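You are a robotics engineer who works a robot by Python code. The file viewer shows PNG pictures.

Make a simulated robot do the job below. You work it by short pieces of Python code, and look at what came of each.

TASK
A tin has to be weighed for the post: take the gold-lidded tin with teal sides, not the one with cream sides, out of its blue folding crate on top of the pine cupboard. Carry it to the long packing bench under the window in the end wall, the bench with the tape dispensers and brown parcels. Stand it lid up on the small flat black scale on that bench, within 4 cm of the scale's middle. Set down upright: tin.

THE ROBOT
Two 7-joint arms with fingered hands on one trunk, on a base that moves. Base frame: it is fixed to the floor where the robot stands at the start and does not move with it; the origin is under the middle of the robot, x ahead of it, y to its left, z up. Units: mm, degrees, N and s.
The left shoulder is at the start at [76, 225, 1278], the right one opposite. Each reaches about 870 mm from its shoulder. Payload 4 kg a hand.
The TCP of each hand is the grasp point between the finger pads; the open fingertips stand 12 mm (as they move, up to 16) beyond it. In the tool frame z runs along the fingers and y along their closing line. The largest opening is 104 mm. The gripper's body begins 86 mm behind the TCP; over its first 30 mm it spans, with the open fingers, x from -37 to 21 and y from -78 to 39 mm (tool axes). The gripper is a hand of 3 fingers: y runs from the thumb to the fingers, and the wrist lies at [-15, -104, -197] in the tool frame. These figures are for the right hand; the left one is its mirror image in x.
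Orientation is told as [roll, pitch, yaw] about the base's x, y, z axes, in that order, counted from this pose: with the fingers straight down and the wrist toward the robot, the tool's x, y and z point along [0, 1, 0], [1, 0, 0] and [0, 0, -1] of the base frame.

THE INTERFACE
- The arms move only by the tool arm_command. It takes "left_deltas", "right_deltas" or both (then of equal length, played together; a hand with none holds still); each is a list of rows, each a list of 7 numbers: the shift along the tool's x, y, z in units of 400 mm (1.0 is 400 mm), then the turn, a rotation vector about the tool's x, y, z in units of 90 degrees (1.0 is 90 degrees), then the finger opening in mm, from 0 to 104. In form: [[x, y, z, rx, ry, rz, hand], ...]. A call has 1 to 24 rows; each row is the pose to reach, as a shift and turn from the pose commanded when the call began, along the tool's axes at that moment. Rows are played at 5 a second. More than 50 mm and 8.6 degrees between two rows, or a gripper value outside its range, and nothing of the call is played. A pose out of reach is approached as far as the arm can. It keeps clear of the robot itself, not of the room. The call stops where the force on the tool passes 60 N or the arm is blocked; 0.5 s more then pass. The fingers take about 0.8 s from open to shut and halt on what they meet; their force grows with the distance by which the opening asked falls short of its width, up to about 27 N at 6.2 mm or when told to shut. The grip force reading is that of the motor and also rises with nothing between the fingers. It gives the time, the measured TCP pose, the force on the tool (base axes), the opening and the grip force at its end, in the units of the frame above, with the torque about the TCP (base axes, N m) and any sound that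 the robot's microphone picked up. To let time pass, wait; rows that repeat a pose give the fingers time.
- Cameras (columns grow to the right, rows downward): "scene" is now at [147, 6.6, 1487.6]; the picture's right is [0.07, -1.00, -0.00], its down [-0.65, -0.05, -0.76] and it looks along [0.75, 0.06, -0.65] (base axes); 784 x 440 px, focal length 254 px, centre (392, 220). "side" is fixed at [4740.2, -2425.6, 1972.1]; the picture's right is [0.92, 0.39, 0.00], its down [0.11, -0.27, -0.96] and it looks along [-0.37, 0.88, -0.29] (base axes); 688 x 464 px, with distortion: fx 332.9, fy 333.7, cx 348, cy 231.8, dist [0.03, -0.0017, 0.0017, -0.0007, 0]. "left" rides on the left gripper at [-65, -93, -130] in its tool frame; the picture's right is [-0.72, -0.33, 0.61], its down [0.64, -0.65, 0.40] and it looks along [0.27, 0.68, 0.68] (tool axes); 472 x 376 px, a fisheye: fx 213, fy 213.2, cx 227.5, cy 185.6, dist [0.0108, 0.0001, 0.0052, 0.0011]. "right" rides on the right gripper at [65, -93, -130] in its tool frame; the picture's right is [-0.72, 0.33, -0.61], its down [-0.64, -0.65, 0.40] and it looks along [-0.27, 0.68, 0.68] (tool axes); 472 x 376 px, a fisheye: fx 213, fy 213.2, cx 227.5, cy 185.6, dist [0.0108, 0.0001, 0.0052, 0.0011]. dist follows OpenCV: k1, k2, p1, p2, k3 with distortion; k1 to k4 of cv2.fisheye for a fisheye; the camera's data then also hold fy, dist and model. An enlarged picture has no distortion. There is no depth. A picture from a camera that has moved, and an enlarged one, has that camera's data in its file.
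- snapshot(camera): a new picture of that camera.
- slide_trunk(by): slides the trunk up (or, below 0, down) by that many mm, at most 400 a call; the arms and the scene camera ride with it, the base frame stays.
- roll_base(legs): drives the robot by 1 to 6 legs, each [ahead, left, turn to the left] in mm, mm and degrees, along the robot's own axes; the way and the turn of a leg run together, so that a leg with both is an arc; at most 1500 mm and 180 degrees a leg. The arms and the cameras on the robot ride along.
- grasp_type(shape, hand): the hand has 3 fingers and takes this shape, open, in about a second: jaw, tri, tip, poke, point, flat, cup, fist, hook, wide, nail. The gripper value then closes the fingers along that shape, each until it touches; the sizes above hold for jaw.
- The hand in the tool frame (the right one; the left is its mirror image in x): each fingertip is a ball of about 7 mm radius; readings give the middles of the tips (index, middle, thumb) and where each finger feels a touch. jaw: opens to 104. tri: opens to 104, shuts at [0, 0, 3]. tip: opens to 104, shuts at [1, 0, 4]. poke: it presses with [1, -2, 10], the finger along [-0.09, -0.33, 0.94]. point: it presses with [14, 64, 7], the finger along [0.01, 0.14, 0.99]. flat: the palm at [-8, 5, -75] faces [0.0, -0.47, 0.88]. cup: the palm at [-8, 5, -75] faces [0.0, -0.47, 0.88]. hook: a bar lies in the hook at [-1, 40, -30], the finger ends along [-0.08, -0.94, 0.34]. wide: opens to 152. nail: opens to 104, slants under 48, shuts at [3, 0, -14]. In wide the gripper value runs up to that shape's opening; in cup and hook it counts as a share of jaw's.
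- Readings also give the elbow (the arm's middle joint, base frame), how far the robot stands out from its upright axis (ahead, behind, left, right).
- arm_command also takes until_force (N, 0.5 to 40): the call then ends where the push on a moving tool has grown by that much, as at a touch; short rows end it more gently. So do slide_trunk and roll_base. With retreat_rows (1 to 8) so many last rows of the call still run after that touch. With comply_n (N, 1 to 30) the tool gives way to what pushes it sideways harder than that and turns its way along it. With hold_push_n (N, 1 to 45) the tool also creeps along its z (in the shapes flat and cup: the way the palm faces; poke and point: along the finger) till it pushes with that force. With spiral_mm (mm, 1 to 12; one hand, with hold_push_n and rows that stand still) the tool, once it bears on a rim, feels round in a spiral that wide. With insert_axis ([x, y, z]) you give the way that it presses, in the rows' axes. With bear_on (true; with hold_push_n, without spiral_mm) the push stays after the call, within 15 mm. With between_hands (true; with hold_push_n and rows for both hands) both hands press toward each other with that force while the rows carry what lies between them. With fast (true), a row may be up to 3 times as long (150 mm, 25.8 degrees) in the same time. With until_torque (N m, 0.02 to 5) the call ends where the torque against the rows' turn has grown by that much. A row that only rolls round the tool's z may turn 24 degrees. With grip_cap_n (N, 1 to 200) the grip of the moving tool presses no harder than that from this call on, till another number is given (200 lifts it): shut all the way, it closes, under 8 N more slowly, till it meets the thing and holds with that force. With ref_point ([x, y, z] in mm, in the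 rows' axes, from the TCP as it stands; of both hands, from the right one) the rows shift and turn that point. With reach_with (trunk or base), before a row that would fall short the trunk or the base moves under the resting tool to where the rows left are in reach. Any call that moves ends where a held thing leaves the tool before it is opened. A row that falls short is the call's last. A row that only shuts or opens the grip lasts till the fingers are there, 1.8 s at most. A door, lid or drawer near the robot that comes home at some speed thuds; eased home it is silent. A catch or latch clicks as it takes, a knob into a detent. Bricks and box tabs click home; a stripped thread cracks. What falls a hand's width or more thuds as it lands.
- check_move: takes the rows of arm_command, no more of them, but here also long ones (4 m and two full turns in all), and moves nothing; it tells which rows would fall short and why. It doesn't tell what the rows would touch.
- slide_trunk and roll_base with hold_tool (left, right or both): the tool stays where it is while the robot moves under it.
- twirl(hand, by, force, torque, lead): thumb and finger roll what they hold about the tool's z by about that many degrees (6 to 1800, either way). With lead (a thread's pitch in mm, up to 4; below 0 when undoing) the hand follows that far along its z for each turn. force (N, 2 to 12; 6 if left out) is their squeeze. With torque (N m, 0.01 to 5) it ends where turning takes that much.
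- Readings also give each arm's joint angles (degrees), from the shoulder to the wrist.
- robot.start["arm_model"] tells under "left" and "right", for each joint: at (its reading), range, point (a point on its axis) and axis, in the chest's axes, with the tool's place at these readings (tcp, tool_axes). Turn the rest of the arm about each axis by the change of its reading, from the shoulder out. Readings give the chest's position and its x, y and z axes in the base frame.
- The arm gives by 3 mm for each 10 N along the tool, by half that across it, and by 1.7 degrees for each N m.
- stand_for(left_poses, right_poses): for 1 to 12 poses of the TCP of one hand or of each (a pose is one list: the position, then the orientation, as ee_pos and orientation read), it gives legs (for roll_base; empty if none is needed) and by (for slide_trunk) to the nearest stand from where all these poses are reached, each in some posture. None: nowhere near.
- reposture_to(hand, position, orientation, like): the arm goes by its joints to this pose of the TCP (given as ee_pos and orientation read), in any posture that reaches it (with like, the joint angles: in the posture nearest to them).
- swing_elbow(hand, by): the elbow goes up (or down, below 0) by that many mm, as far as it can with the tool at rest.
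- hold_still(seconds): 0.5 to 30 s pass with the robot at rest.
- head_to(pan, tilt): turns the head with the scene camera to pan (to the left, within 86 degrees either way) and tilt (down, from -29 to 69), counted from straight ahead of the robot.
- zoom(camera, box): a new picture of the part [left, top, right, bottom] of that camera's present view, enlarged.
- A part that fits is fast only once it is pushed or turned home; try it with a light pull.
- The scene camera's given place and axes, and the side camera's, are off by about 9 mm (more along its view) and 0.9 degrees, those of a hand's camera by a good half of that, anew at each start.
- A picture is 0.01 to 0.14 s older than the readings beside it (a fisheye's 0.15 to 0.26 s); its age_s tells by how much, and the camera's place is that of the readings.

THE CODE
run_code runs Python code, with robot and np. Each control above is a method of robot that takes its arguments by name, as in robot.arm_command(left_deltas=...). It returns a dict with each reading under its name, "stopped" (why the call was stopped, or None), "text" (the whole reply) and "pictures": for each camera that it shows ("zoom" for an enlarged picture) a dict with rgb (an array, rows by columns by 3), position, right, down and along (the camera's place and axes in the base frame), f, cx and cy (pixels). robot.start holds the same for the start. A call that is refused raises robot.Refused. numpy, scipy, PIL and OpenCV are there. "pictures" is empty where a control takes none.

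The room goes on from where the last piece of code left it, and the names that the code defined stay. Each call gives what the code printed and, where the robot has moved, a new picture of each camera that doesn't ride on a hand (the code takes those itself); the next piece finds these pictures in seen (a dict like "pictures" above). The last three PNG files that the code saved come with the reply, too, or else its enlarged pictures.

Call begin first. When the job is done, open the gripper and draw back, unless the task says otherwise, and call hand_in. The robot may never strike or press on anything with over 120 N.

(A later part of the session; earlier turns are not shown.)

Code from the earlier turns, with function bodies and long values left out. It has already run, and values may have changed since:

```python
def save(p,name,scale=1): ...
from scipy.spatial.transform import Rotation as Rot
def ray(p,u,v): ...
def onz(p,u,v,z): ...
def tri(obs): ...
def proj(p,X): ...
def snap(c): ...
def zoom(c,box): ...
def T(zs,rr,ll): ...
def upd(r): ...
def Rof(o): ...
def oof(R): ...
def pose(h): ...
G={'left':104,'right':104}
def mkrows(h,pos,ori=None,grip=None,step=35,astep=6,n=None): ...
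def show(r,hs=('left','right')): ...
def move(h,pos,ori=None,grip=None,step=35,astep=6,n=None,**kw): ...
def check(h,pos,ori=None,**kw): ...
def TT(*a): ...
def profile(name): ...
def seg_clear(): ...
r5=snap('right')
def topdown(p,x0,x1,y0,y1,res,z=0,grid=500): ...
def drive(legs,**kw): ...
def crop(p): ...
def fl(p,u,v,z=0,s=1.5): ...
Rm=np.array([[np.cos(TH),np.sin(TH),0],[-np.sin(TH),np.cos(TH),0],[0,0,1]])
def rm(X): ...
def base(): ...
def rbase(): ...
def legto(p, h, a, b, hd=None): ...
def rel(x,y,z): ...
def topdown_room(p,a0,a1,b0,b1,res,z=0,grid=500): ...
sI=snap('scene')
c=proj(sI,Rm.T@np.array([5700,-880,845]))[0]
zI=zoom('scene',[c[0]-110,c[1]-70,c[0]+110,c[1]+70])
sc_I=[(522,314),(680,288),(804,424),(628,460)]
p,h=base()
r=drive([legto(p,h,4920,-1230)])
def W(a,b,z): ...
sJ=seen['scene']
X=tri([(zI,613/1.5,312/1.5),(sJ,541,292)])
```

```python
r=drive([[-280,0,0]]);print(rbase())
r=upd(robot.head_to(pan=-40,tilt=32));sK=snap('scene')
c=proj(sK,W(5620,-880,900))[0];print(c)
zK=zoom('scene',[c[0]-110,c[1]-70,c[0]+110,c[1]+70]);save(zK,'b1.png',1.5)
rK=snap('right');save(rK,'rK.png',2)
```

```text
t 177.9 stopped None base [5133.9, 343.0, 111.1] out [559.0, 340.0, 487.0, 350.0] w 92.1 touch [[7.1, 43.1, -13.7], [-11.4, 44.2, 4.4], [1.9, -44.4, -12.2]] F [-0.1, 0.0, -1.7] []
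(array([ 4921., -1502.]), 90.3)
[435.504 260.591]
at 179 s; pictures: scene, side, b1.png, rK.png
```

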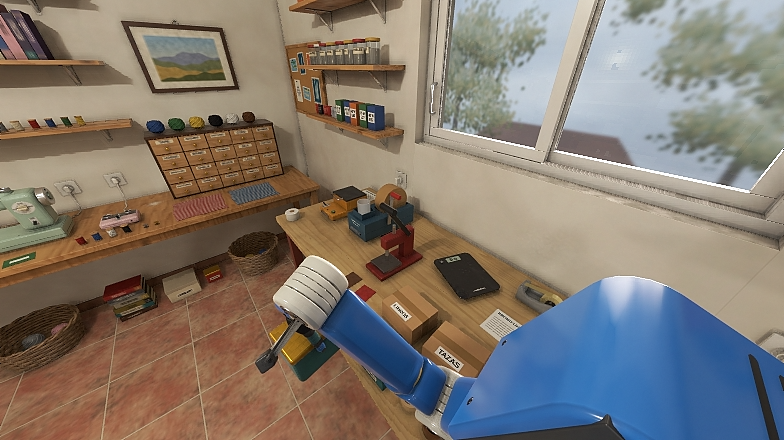

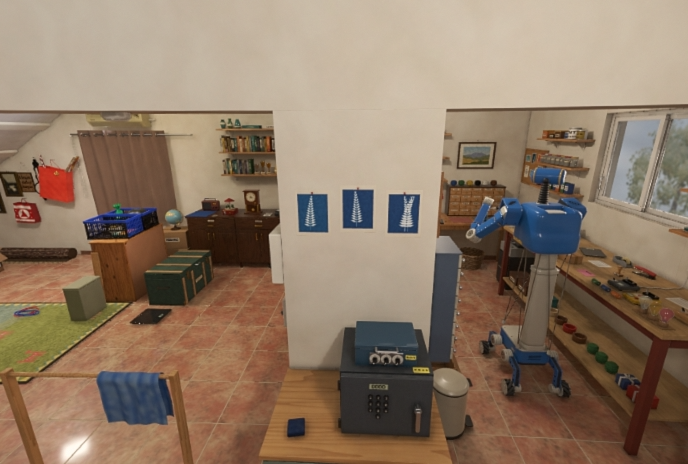

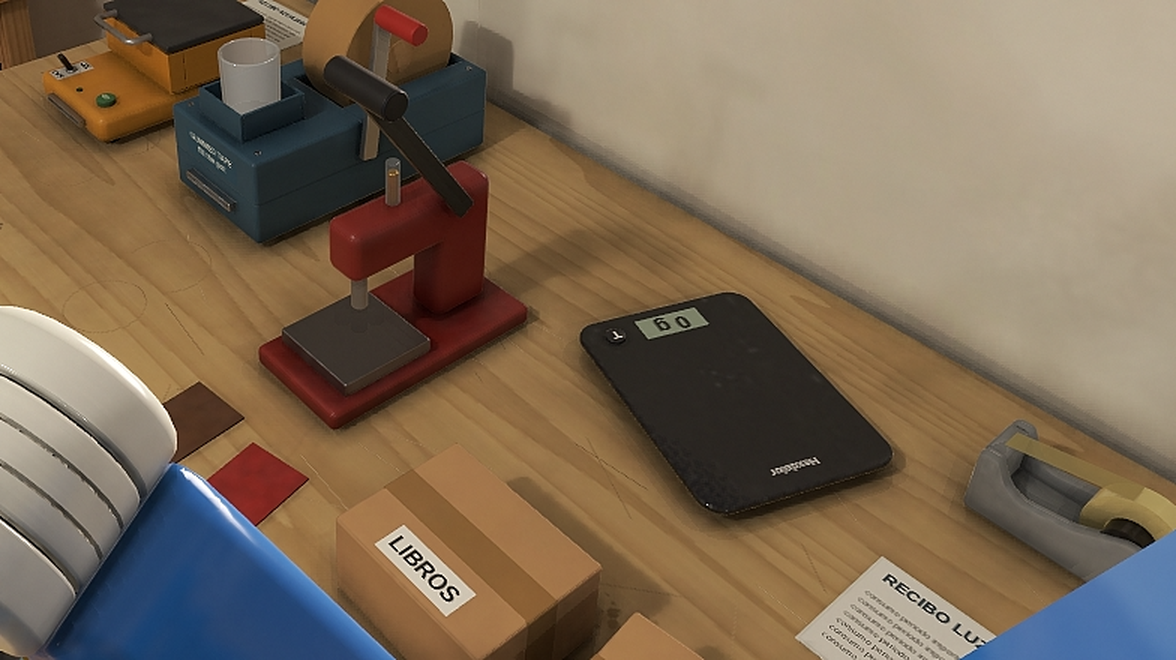

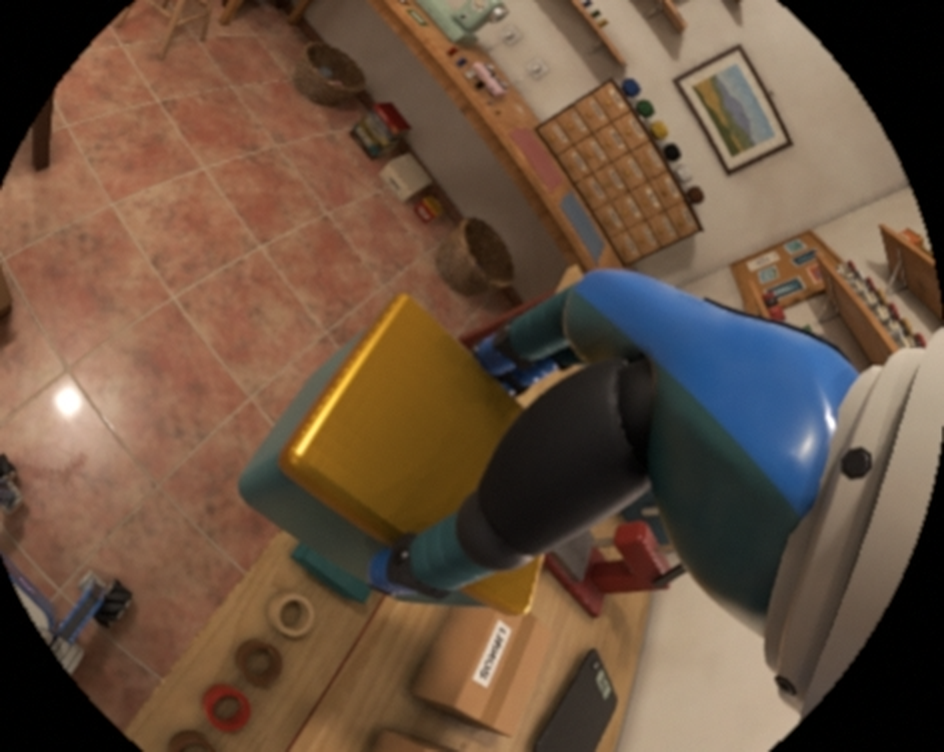

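```python
def t3(name,obs):
    X=tri(obs);print(name,rm(X[0]),X[1]);return X[0]
t3('button',[(zI,562/1.5,319/1.5),(sJ,529,295),(zK,616/1.5,335/1.5)])
t3('button+hand',[(zK,616/1.5,335/1.5),(rK,596/2,664/2)])
t3('display+hand',[(zK,672/1.5,322/1.5),(zI,613/1.5,312/1.5),(rK,603/2,684/2)])
t3('lever',[(zI,352/1.5,70/1.5),(sJ,483,238),(zK,366/1.5,87/1.5)])
t3('press base corner',[(zK,335/1.5,428/1.5),(zI,313/1.5,378/1.5),(sJ,457,319)])
t3('press base corner2',[(zK,527/1.5,313/1.5),(rK,597/2,615/2)])
t3('parcel top',[(zK,601/1.5,565/1.5),(zI,529/1.5,473/1.5),(rK,519/2,733/2)])
sh=np.array([5146,-1425.])
wps=[]
for ang,rad,yaw in [(75,450,75),(50,470,52),(35,520,35)]:
    q=sh+rad*np.array([np.cos(np.radians(ang)),np.sin(np.radians(ang))]);wps.append((q,yaw));print(q)
def pathrows(h,pl,step=30,astep=5):
    p0,R0_=pose(h);rows=[];p,R=p0,R0_
    for pos,ori in pl:
        Rt=Rof(ori);rv=Rot.from_matrix(R.T@Rt).as_rotvec()
        n=max(1,int(np.ceil(max(np.linalg.norm(pos-p)/step,np.degrees(np.linalg.norm(rv))/astep))))
        for i in range(1,n+1):
            pi=p+(pos-p)*i/n;Ri=R@Rot.from_rotvec(rv*i/n).as_matrix()
            rows.append(list(map(float,R0_.T@(pi-p0)/400))+list(map(float,Rot.from_matrix(R0_.T@Ri).as_rotvec(degrees=True)/90))+[float(G[h])])
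        p,R=pos,Rt
    return rows
pl=[(W(q[0],q[1],1110),[-8,0,yaw+20.8]) for q,yaw in wps]
rows=pathrows('right',pl);print(len(rows));print(robot.check_move(right_deltas=rows)['text'])
```

```text
button [5636. -900.  902.] [5.0, 7.7, 2.7]
button+hand [5603. -920.  934.] [2.7, 2.7]
display+hand [5655. -938.  927.] [1.1, 5.8, 4.7]
lever [5430. -815. 1180.] [3.1, 3.9, 0.8]
press base corner [5393. -822.  885.] [2.0, 3.2, 4.6]
press base corner2 [5570. -850.  931.] [4.2, 4.2]
parcel top [ 5405. -1078.   965.] [3.5, 8.6, 12.1]
[5262.469 -990.333]
[ 5448.11  -1064.959]
[ 5571.959 -1126.74 ]
19
every row is in reach
right fingertips at the last pose, as now bent (base frame): [[5635.0, 973.0, 1105.0], [5645.0, 958.0, 1106.0], [5583.0, 885.0, 1106.0]]
at 179 s; pictures: scene, side
```

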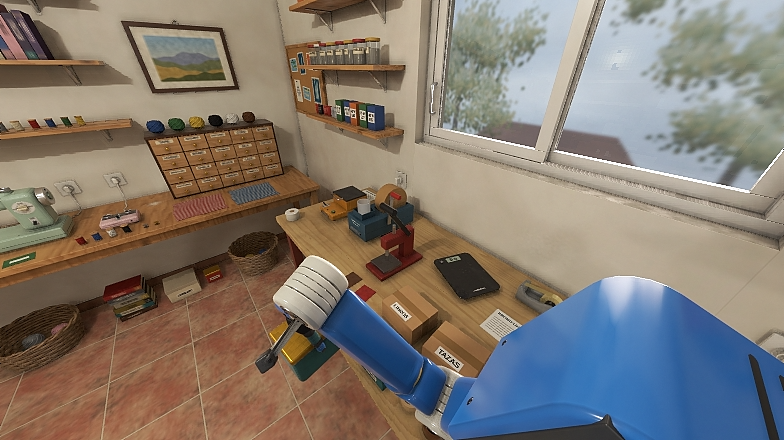

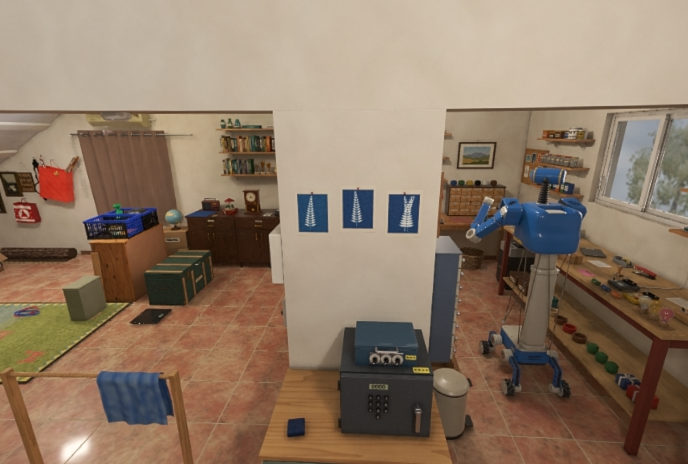

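```python
r=upd(robot.slide_trunk(by=60));show(r,('right',))
pl=[(W(q[0],q[1]-15,1165),[-8,0,yaw+20.8]) for q,yaw in wps]
rows=pathrows('right',pl,step=28,astep=4.5);print(len(rows));ck=robot.check_move(right_deltas=rows);print(ck['text'])
if 'every row is in reach' in ck['text']:
    r=upd(robot.arm_command(right_deltas=rows));show(r,('right',));print(rm(r['right_ee_pos']),rm(r['right_elbow']),r['right_touch'])
upd(robot.hold_still(seconds=0.5))
rL=snap('right');save(rL,'rL.png',2)
```

```text
t 180.4 stopped None base [5133.8, 343.1, 111.1] chest [5132.3, 344.0, 1418.1] out [559.0, 340.0, 487.0, 350.0]
  right [5097.8, 849.3, 1189.4] [-8.2, -0.1, 116.6] F [1.1, 0.0, -0.6] T [-0.05, 0.0, 0.0] w 92.7 gf 27.3 elb [5316.8, 652.7, 1140.4] q [22.3, 14.1, -15.4, 132.6, 3.0, -115.2, 16.7]
21
every row is in reach
right fingertips at the last pose, as now bent (base frame): [[5641.0, 959.0, 1160.0], [5650.0, 944.0, 1160.0], [5587.0, 871.0, 1161.0]]
t 185.6 stopped None base [5133.8, 343.2, 111.1] chest [5135.5, 344.4, 1416.5] out [544.0, 340.0, 485.0, 721.0]
  right [5613.9, 910.9, 1164.5] [-7.9, 0.0, 55.8] F [-0.1, -0.3, -2.2] T [0.02, -0.02, 0.01] w 92.6 gf 26.7 elb [5492.6, 579.7, 1169.4] q [0.3, 34.2, 46.3, 110.9, 9.5, -100.0, 13.7]
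[ 5571. -1142.  1164.] [ 5340. -1409.  1169.] [[6.2, 43.8, -14.6], [-10.9, 44.8, 3.2], [1.3, -43.9, -13.1]]
at 186 s; pictures: scene, side, rL.png
```

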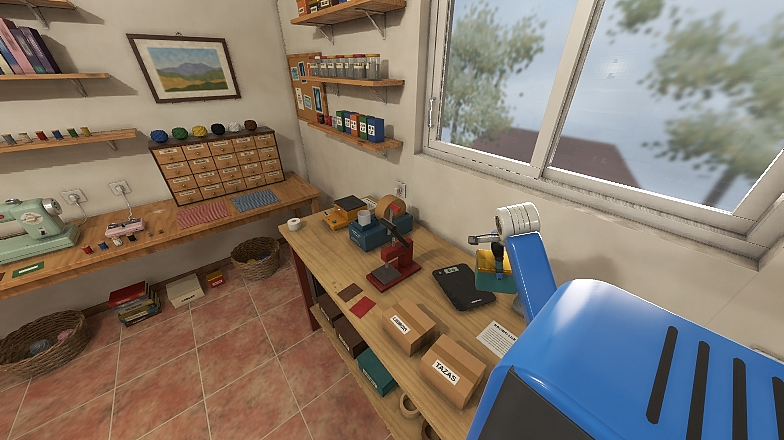

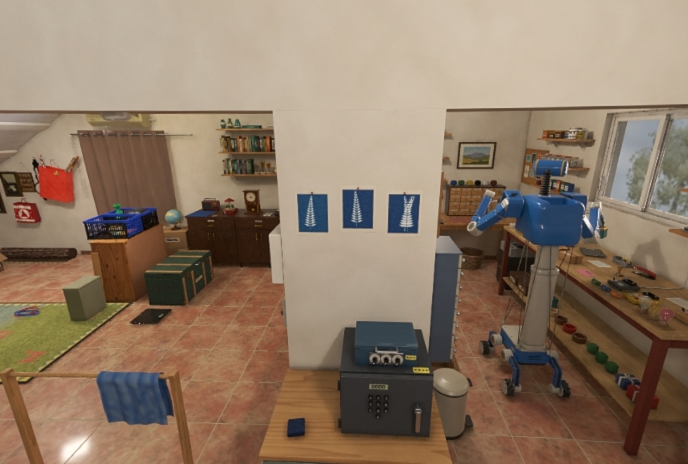

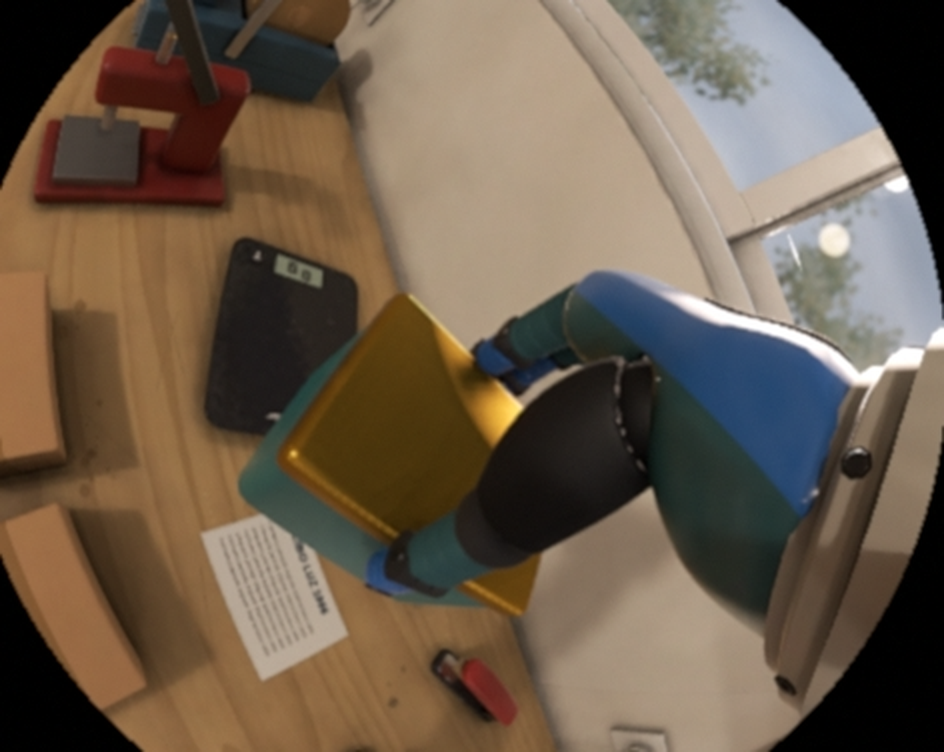

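```python
zL=zoom('right',[80,100,200,230]);save(zL,'zL.png',2)
r=move('right',W(5660,-1190,1110),[-8,0,30+20.8],step=25);print(rm(r['right_elbow']))
upd(robot.hold_still(seconds=0.5))
rM=snap('right');c=proj(rM,W(5660,-1010,905))[0];print(c)
zM=zoom('right',[c[0]-60,c[1]-60,c[0]+60,c[1]+60]);save(zM,'zM.png',2)
sM=snap('scene');c=proj(sM,W(5660,-1010,905))[0]
zN=zoom('scene',[c[0]-70,c[1]-45,c[0]+70,c[1]+45]);save(zN,'zN.png',1.5)
```

```text
t 187.7 stopped None base [5133.8, 343.1, 111.1] chest [5136.3, 344.7, 1417.5] out [544.0, 340.0, 484.0, 811.0]
  right [5713.6, 897.9, 1109.9] [-8.0, -0.1, 51.1] F [0.8, 0.9, -2.3] T [0.02, 0.01, 0.01] w 92.2 gf 26.6 elb [5512.3, 562.8, 1167.3] q [-3.6, 35.2, 53.4, 95.7, 11.3, -85.6, 9.3]
[ 5353. -1431.  1167.]
[ 97.607 143.516]
at 188 s; pictures: scene, side, zL.png, zM.png, zN.png
```

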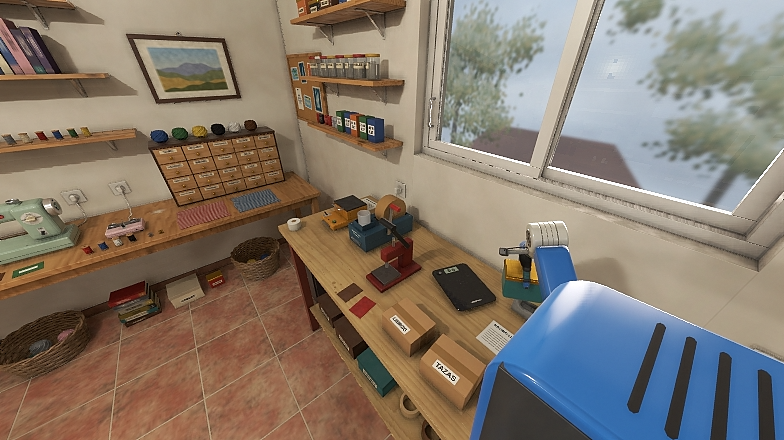

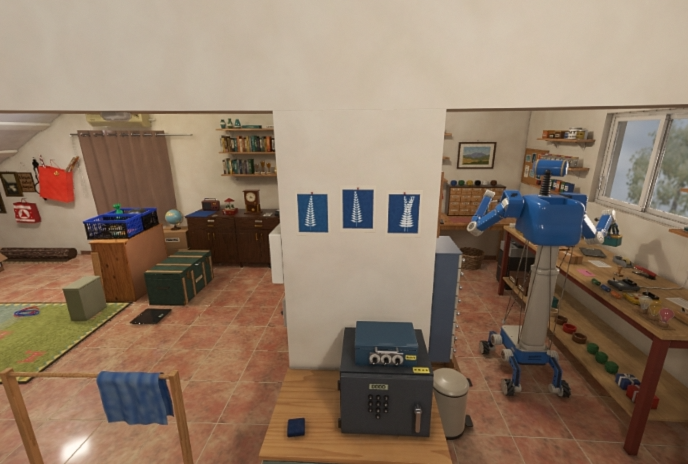

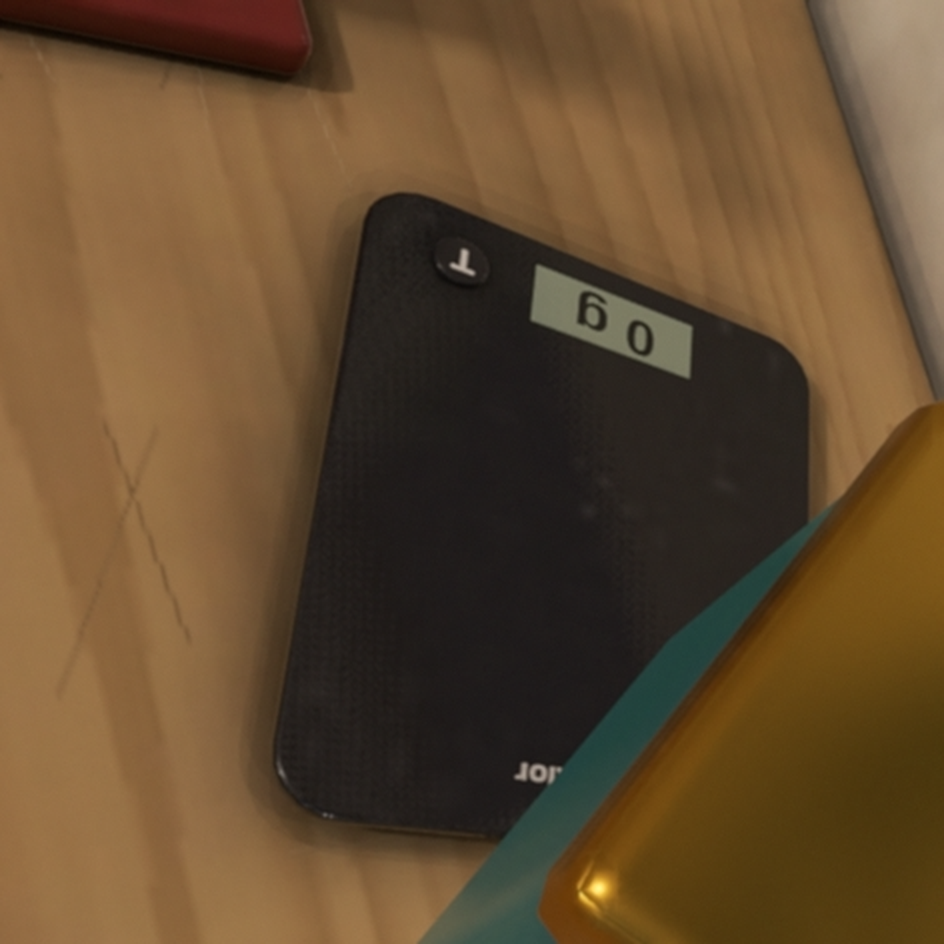

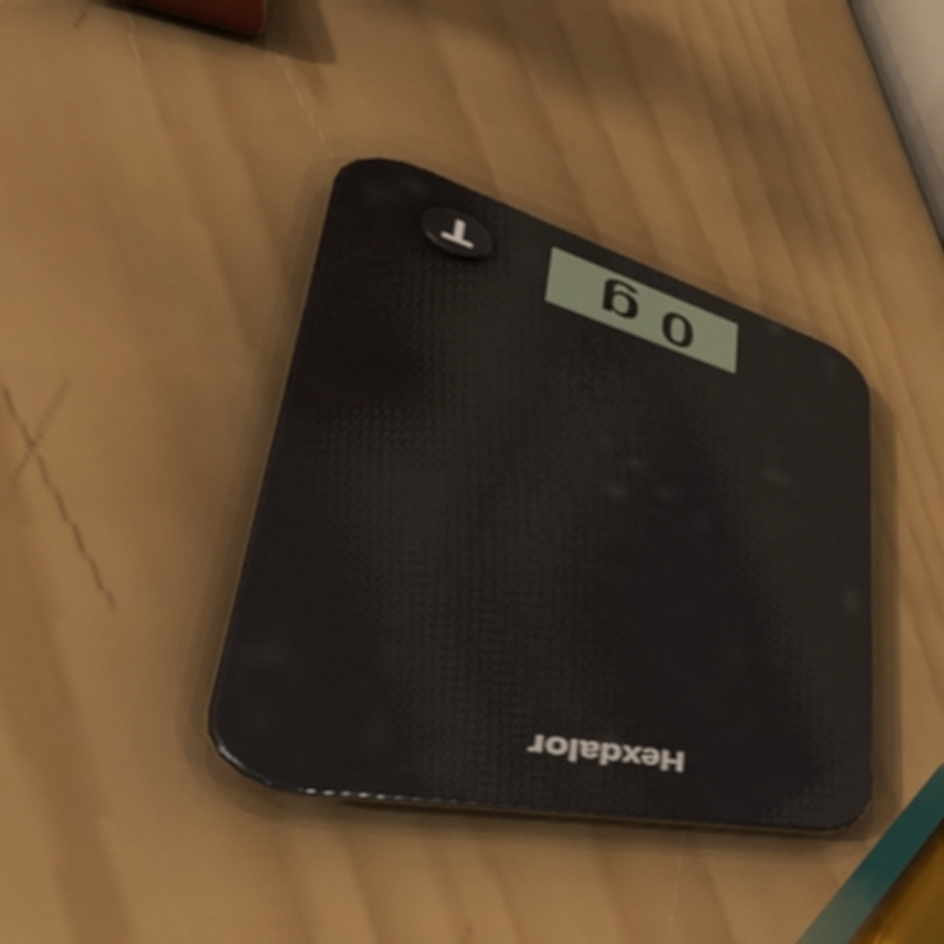

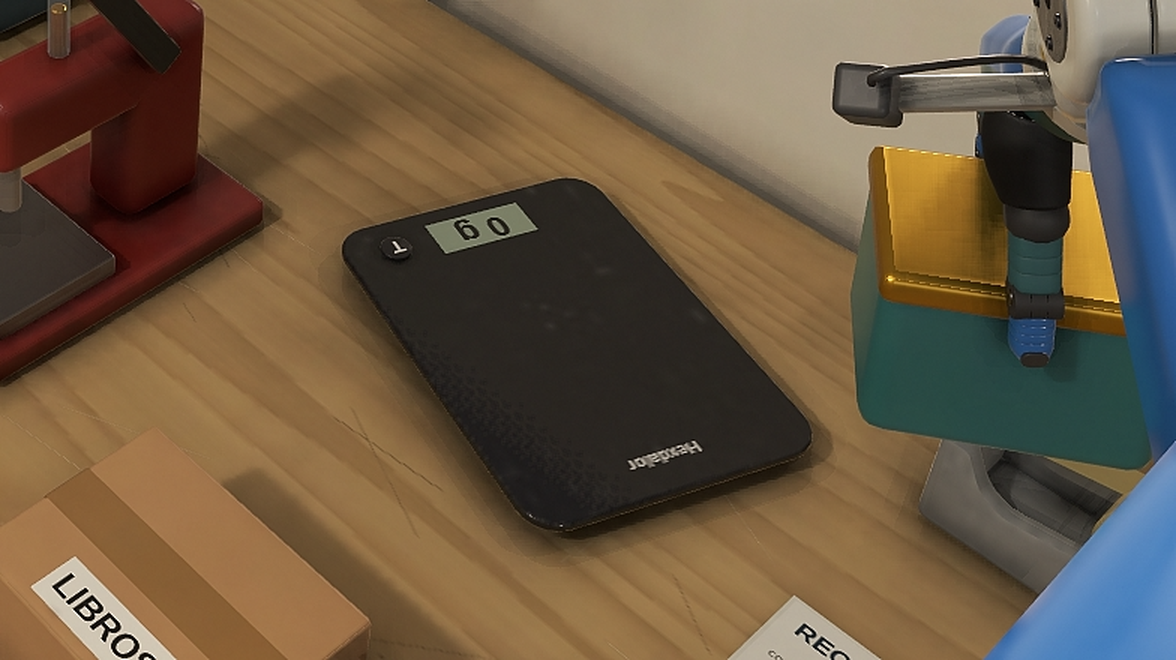

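```python
A=[(536,264),(693,326),(690,379),(530,321),(515,780)]
B=[(553,247),(738,324),(736,373),(545,301),(528,752)]
Cc=[(424,226),(516,203),(538,228),(446,254),(630,468)]
for a,b,c in zip(A,B,Cc):
    t3('hand',[(zL,a[0]/2-.25,a[1]/2-.25),(zM,b[0]/2-.25,b[1]/2-.25)]);t3('   all',[(zL,a[0]/2-.25,a[1]/2-.25),(zM,b[0]/2-.25,b[1]/2-.25),(zN,c[0]/1.5,c[1]/1.5)])
def line_int(p1,p2,p3,p4):
    h=lambda p:np.array([p[0],p[1],1.]);x=np.cross(np.cross(h(p1),h(p2)),np.cross(h(p3),h(p4)));return x[:2]/x[2]
left=((330,195),(214,700));top=((420,169),(830,346));right=((869,400),(872,780));bot=((300,791),(820,828))
cs=[line_int(*left,*top),line_int(*top,*right),line_int(*right,*bot),line_int(*bot,*left)]
for z in (900,915,930):
    K=np.array([Rm@onz(zM,c[0]/2-.25,c[1]/2-.25,z) for c in cs]);print(z,K.mean(0).round(),[np.linalg.norm(K[i]-K[(i+1)%4]).round() for i in range(4)],[np.degrees(np.arctan2(*(K[(i+1)%4]-K[i])[1::-1])).round(1) for i in range(4)])
```

```text
hand [5680. -896.  904.] [0.4, 0.4]
   all [5696. -873.  867.] [6.2, 5.1, 6.2]
hand [5733. -920.  908.] [0.7, 0.7]
   all [5758. -894.  865.] [7.2, 5.2, 7.1]
hand [5724. -942.  908.] [0.4, 0.4]
   all [5749. -918.  866.] [6.9, 4.6, 5.8]
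hand [5670. -920.  905.] [0.4, 0.4]
   all [5686. -898.  869.] [6.0, 5.0, 5.6]
hand [ 5619. -1076.   909.] [0.2, 0.2]
   all [ 5629. -1068.   876.] [5.4, 2.5, 3.3]
900 [5673. -996.  900.] [np.float64(167.0), np.float64(216.0), np.float64(168.0), np.float64(215.0)] [np.float64(-20.7), np.float64(-111.1), np.float64(159.2), np.float64(68.9)]
915 [ 5667. -1003.   915.] [np.float64(160.0), np.float64(206.0), np.float64(160.0), np.float64(206.0)] [np.float64(-20.7), np.float64(-111.1), np.float64(159.2), np.float64(68.9)]
930 [ 5660. -1011.   930.] [np.float64(152.0), np.float64(196.0), np.float64(152.0), np.float64(196.0)] [np.float64(-20.7), np.float64(-111.1), np.float64(159.2), np.float64(68.9)]
at 188 s; pictures: none, as the robot has not moved
```

```python
r=upd(robot.slide_trunk(by=-100,hold_tool='right'));show(r,('right',))
tgt=W(5671,-998,1060)
check('right',tgt,[-8,0,69+20.8])
check('right',W(5671,-998,960),[-8,0,69+20.8])
check('right',W(5671,-998,960),[-8,0,40+20.8])
```

```text
t 190.4 stopped None base [5133.8, 343.2, 111.1] chest [5135.3, 344.3, 1319.5] out [544.0, 340.0, 486.0, 811.0]
  right [5714.0, 897.2, 1110.7] [-8.1, -0.1, 51.1] F [0.4, -0.2, -2.2] T [0.01, 0.0, 0.03] w 91.9 gf 26.8 elb [5538.4, 588.3, 1110.6] q [-0.5, 44.6, 56.1, 99.2, 14.8, -98.7, 8.7]
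every row is in reach
right fingertips at the last pose, as now bent (base frame): [[5653.0, 1136.0, 1054.0], [5669.0, 1129.0, 1054.0], [5656.0, 1034.0, 1055.0]]
every row is in reach
right fingertips at the last pose, as now bent (base frame): [[5653.0, 1136.0, 954.0], [5669.0, 1129.0, 954.0], [5656.0, 1034.0, 955.0]]
every row is in reach
right fingertips at the last pose, as now bent (base frame): [[5680.0, 1131.0, 954.0], [5690.0, 1117.0, 955.0], [5633.0, 1040.0, 955.0]]
at 190 s; pictures: scene, side
```

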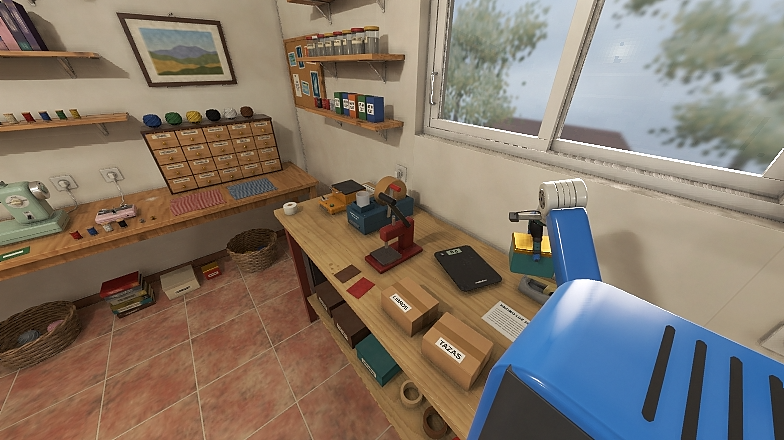

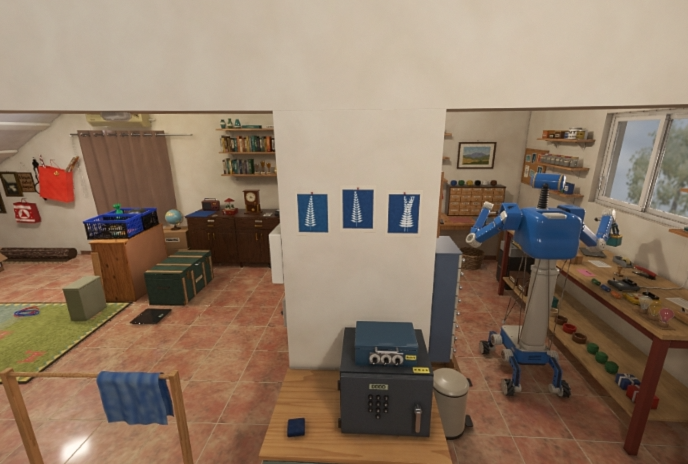

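```python
OP=[-8,0,69+20.8]
r=move('right',tgt,OP,step=20,astep=4);print(rm(r['right_ee_pos']),rm(r['right_elbow']))
upd(robot.hold_still(seconds=0.5))
rP=snap('right');save(rP,'rP.png',2)
sP=snap('scene');c=proj(sP,W(5671,-998,960))[0]
zP=zoom('scene',[c[0]-80,c[1]-50,c[0]+80,c[1]+50]);save(zP,'zP.png',1.5)
zQ=zoom('right',[100,130,280,320]);save(zQ,'zQ.png',2)
```

```text
t 193.1 stopped None base [5133.7, 343.2, 111.1] chest [5135.4, 344.8, 1319.4] out [566.0, 340.0, 485.0, 796.0]
  right [5656.3, 1080.5, 1059.3] [-8.0, 0.0, 89.4] F [0.2, -1.5, -2.1] T [0.02, 0.03, 0.0] w 92.4 gf 27.1 elb [5515.8, 697.2, 1162.4] q [21.2, 52.6, 37.8, 60.8, 31.6, -74.7, -23.7]
[5671. -999. 1059.] [ 5404. -1307.  1162.]
at 194 s; pictures: scene, side, rP.png, zP.png, zQ.png
```

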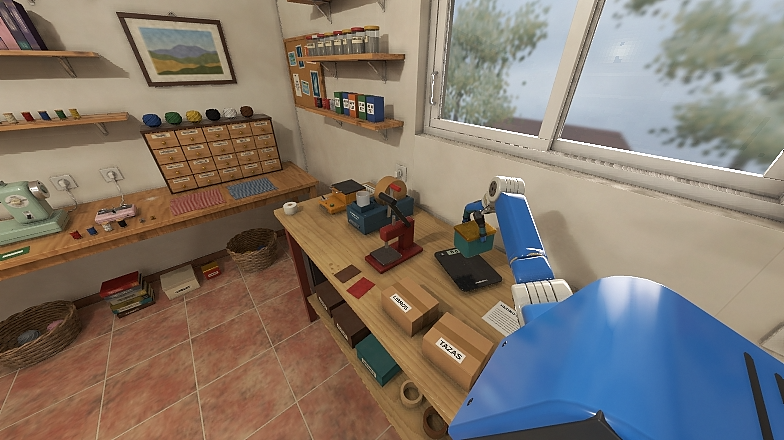

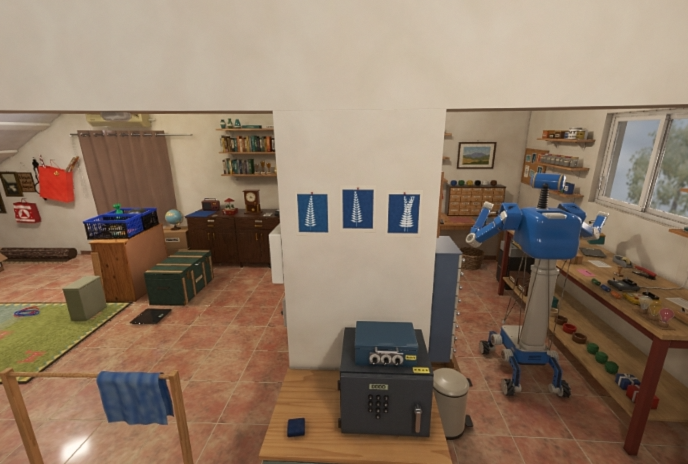

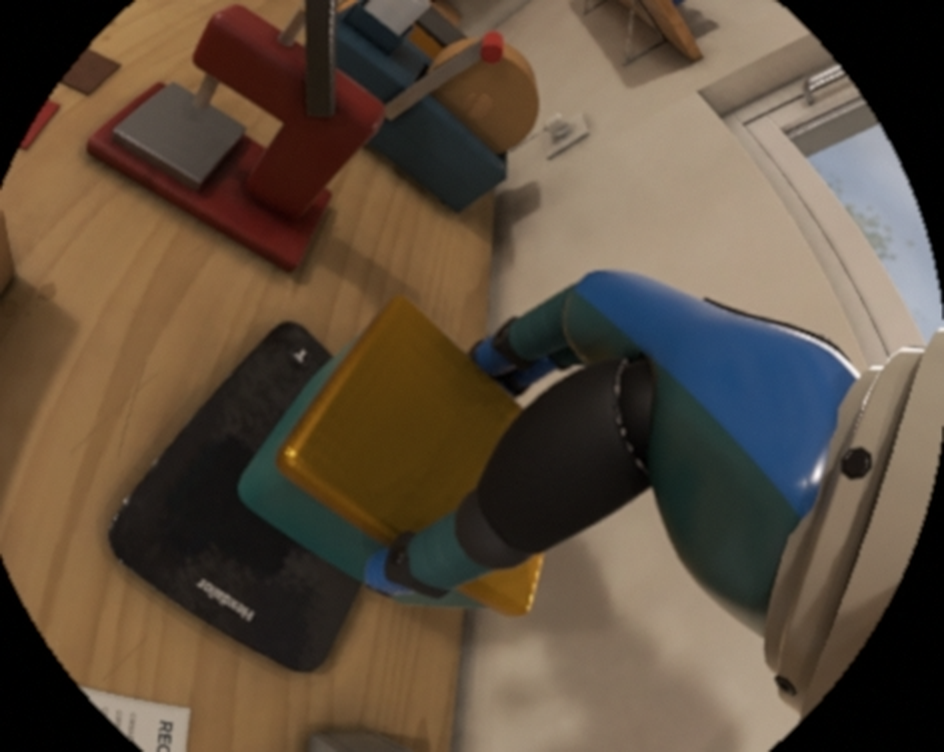

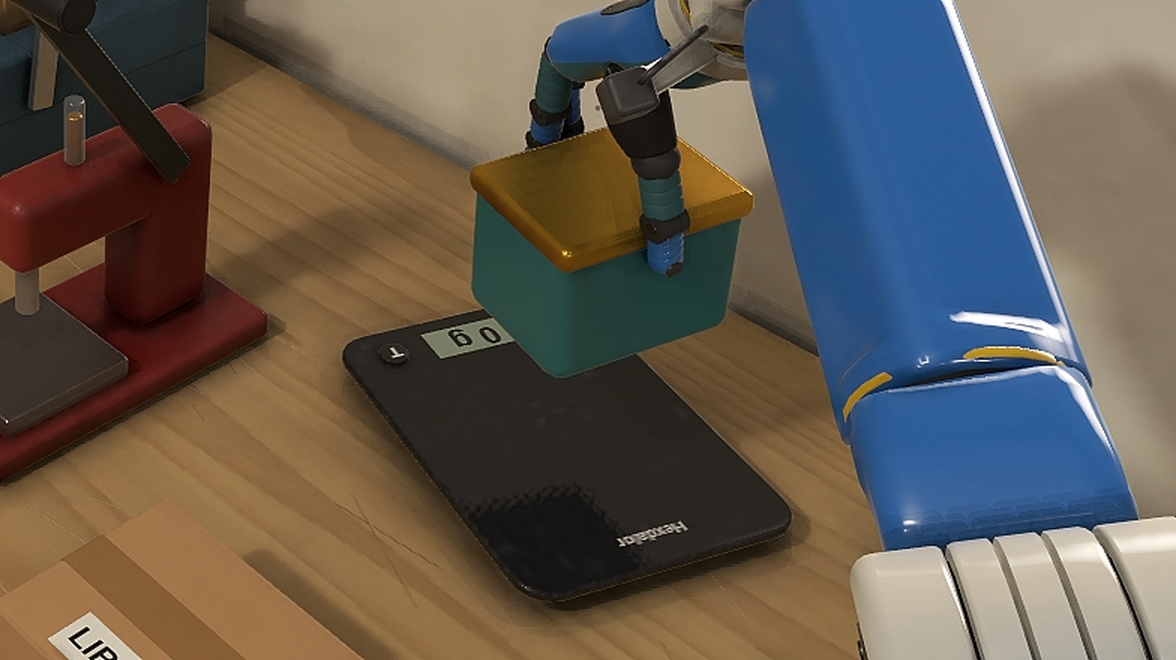

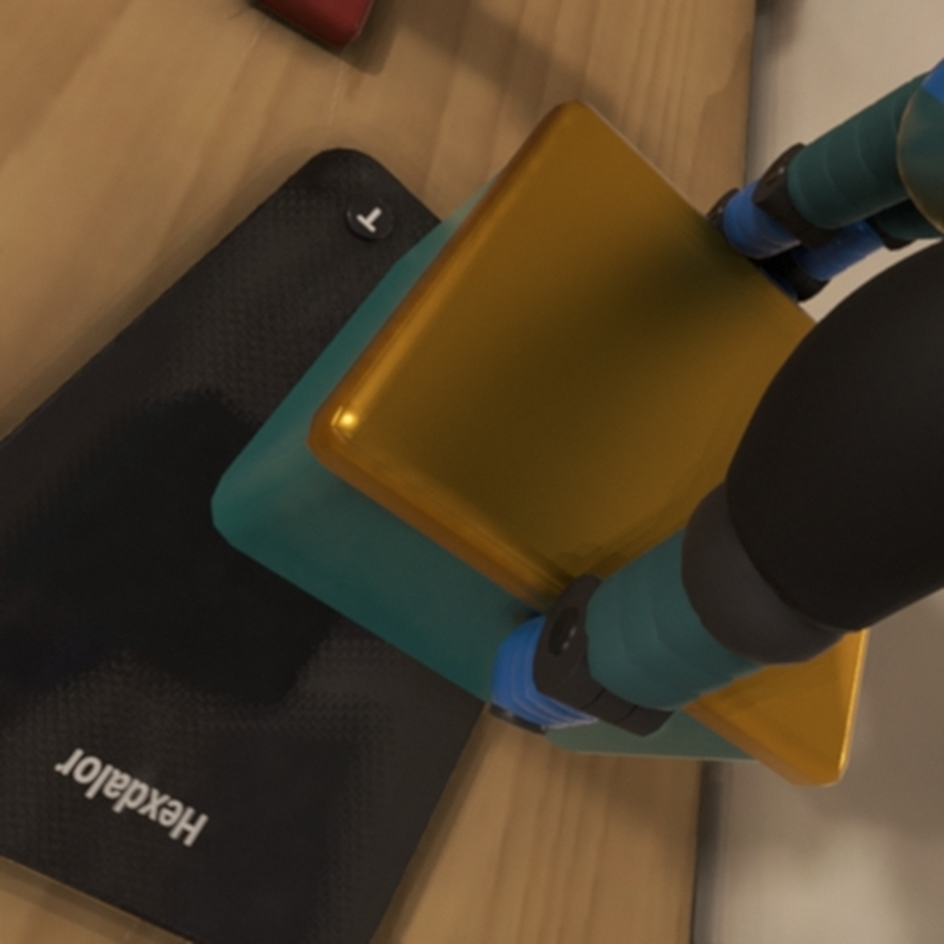

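```python
h2=lambda p,u,v:(p,u/2-.25,v/2-.25)
t3('T',[h2(zL,462,263),h2(zM,458,234),h2(zQ,370,218)])
t3('r',[h2(zL,515,780),h2(zM,528,752),h2(zQ,57,770)])
t3('H',[h2(zM,683,772),h2(zQ,191,845)])
from scipy.optimize import least_squares
p,R=pose('right')
def fit(obs,dims=(53,42,76)):
    def res(x):
        Rt=Rot.from_euler('xyz',x[3:6],degrees=True).as_matrix();out=[]
        for cam,pt,uv in obs:
            out+=list(proj(cam,p+x[:3]+Rt@np.array(pt))[0]-np.array(uv))
        return out
    s=least_squares(res,[0,0,15,0,0,89.8]);return s.x,np.abs(s.fun).max()
# tin frame: x along closing line (forward), y left, z up, origin lid top centre
obs=[(rP,(42,53,-2),(402/2,294/2)),(rP,(-42,53,-4),(279/2,461/2)),(rP,(-42,-53,-4),(524/2,616/2)),(rP,(-39,50,-76),(240/2,492/2))]
print(fit(obs))
p0_=np.array([639.0,17.0,837.2]);p=p0_
r5_=r5
obs=[(r5_,(42,53,-2),(412/2,286/2)),(r5_,(-42,53,-4),(279/2,458/2)),(r5_,(-42,-53,-4),(526/2,618/2)),(r5_,(-39,50,-76),(231/2,488/2))]
def fit0(obs):
    def res(x):
        Rt=Rot.from_euler('xyz',x[3:6],degrees=True).as_matrix();out=[]
        for cam,pt,uv in obs: out+=list(proj(cam,p0_+x[:3]+Rt@np.array(pt))[0]-np.array(uv))
        return out
    s=least_squares(res,[0,0,15,0,0,22]);return s.x,np.abs(s.fun).max()
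print(fit0(obs))
```

```text
T [5652. -899.  905.] [0.4, 0.5, 0.5]
r [ 5621. -1074.   902.] [1.0, 0.7, 0.6]
H [ 5659. -1089.   902.] [0.1, 0.1]
(array([-5.195, -6.198, 16.524, -6.14 ,  0.145, 90.211]), np.float64(0.9601461745183997))
(array([-10.335,   0.879,  22.049,  -3.263,  -0.351,  22.968]), np.float64(1.4798038262402997))
at 194 s; pictures: none, as the robot has not moved
```

```python
OP=[-5,0,69+20.8]
r=move('right',W(5672,-998,995),OP,step=12)
r=upd(robot.hold_still(seconds=1));print(r['right_force'])
r=move('right',W(5672,-998,959),OP,step=1.5,until_force=3);print(rm(r['right_ee_pos']),r['right_touch'])
r=upd(robot.hold_still(seconds=1));print(r['right_force'],r['right_torque'],rm(r['right_ee_pos']))
rP=snap('right');save(rP,'rP.png',2)
sP=snap('scene');c=proj(sP,W(5671,-998,930))[0]
zP=zoom('scene',[c[0]-65,c[1]-45,c[0]+65,c[1]+35]);save(zP,'zP.png',1.5)
```

```text
t 195.7 stopped None base [5133.8, 343.1, 111.1] chest [5134.8, 344.7, 1318.8] out [565.0, 340.0, 485.0, 798.0]
  right [5656.3, 1082.2, 995.3] [-5.0, 0.1, 89.8] F [-0.4, 0.0, -1.6] T [0.0, 0.02, 0.02] w 92.4 gf 27.3 elb [5502.4, 692.5, 1152.7] q [20.7, 49.9, 38.6, 53.0, 33.8, -67.2, -28.1]
[-0.4, 0.5, -2.0]
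Traceback (most recent call last):
  File "code47", line 4, in <module>
    r=move('right',W(5672,-998,959),OP,step=1.5,until_force=3);print(rm(r['right_ee_pos']),r['right_touch'])
  File "code4", line 22, in move
    r=upd(robot.arm_command(**{h+'_deltas':rows},**kw));show(r,(h,));return r
          ~~~~~~~~~~~~~~~~~^^^^^^^^^^^^^^^^^^^^^^^^^^^
Refused: the rows must be a list of 1 to 24 entries
at 197 s; pictures: scene, side
```

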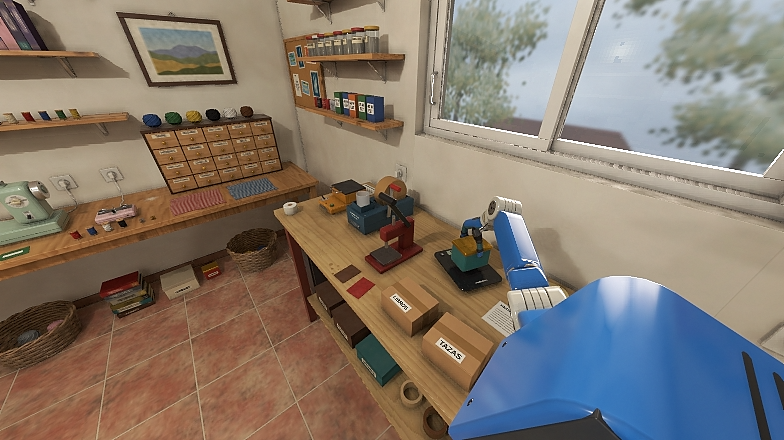

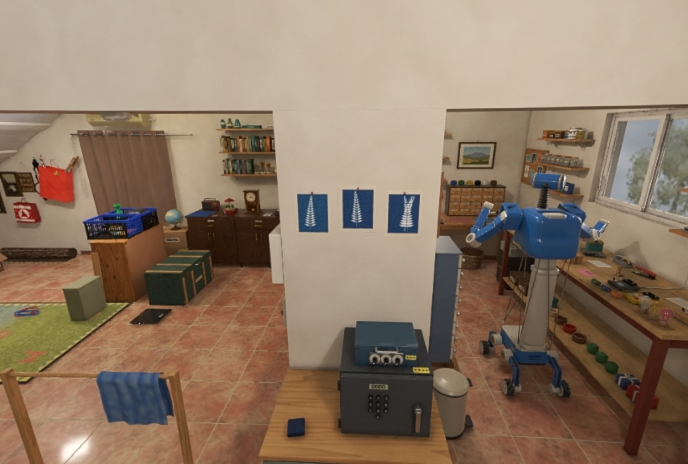

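```python
r=move('right',W(5672,-998,958),OP,n=24,until_force=3);print(rm(r['right_ee_pos']),r['right_touch'])
r=upd(robot.hold_still(seconds=1));print(r['right_force'],r['right_torque'],rm(r['right_ee_pos']))
rP=snap('right');save(rP,'rP.png',2)
sP=snap('scene');c=proj(sP,W(5671,-998,930))[0]
zP=zoom('scene',[c[0]-65,c[1]-45,c[0]+65,c[1]+35]);save(zP,'zP.png',1.5)
```

```text
t 200.6 stopped stopped in row 17 (right hand): the force on the tool changed by as much as was asked; the commanded pose now lies on the row's line, as far along as the tool got base [5133.8, 343.1, 111.1] chest [5134.7, 344.5, 1318.8] out [565.0, 340.0, 485.0, 798.0]
  right [5656.5, 1081.6, 974.0] [-4.9, 0.0, 89.8] F [0.7, -0.1, -0.1] T [0.05, 0.08, 0.0] w 92.7 gf 27.4 elb [5501.7, 690.3, 1149.2] q [20.7, 49.1, 38.5, 50.2, 34.1, -64.2, -29.6]
[5672. -998.  974.] [[7.1, 43.6, -13.1], [-11.1, 44.3, 3.8], [1.3, -43.9, -13.1]]
[-0.8, -0.4, -1.3] [0.06, 0.07, 0.01] [5672. -998.  974.]
at 202 s; pictures: scene, side, rP.png, zP.png
```

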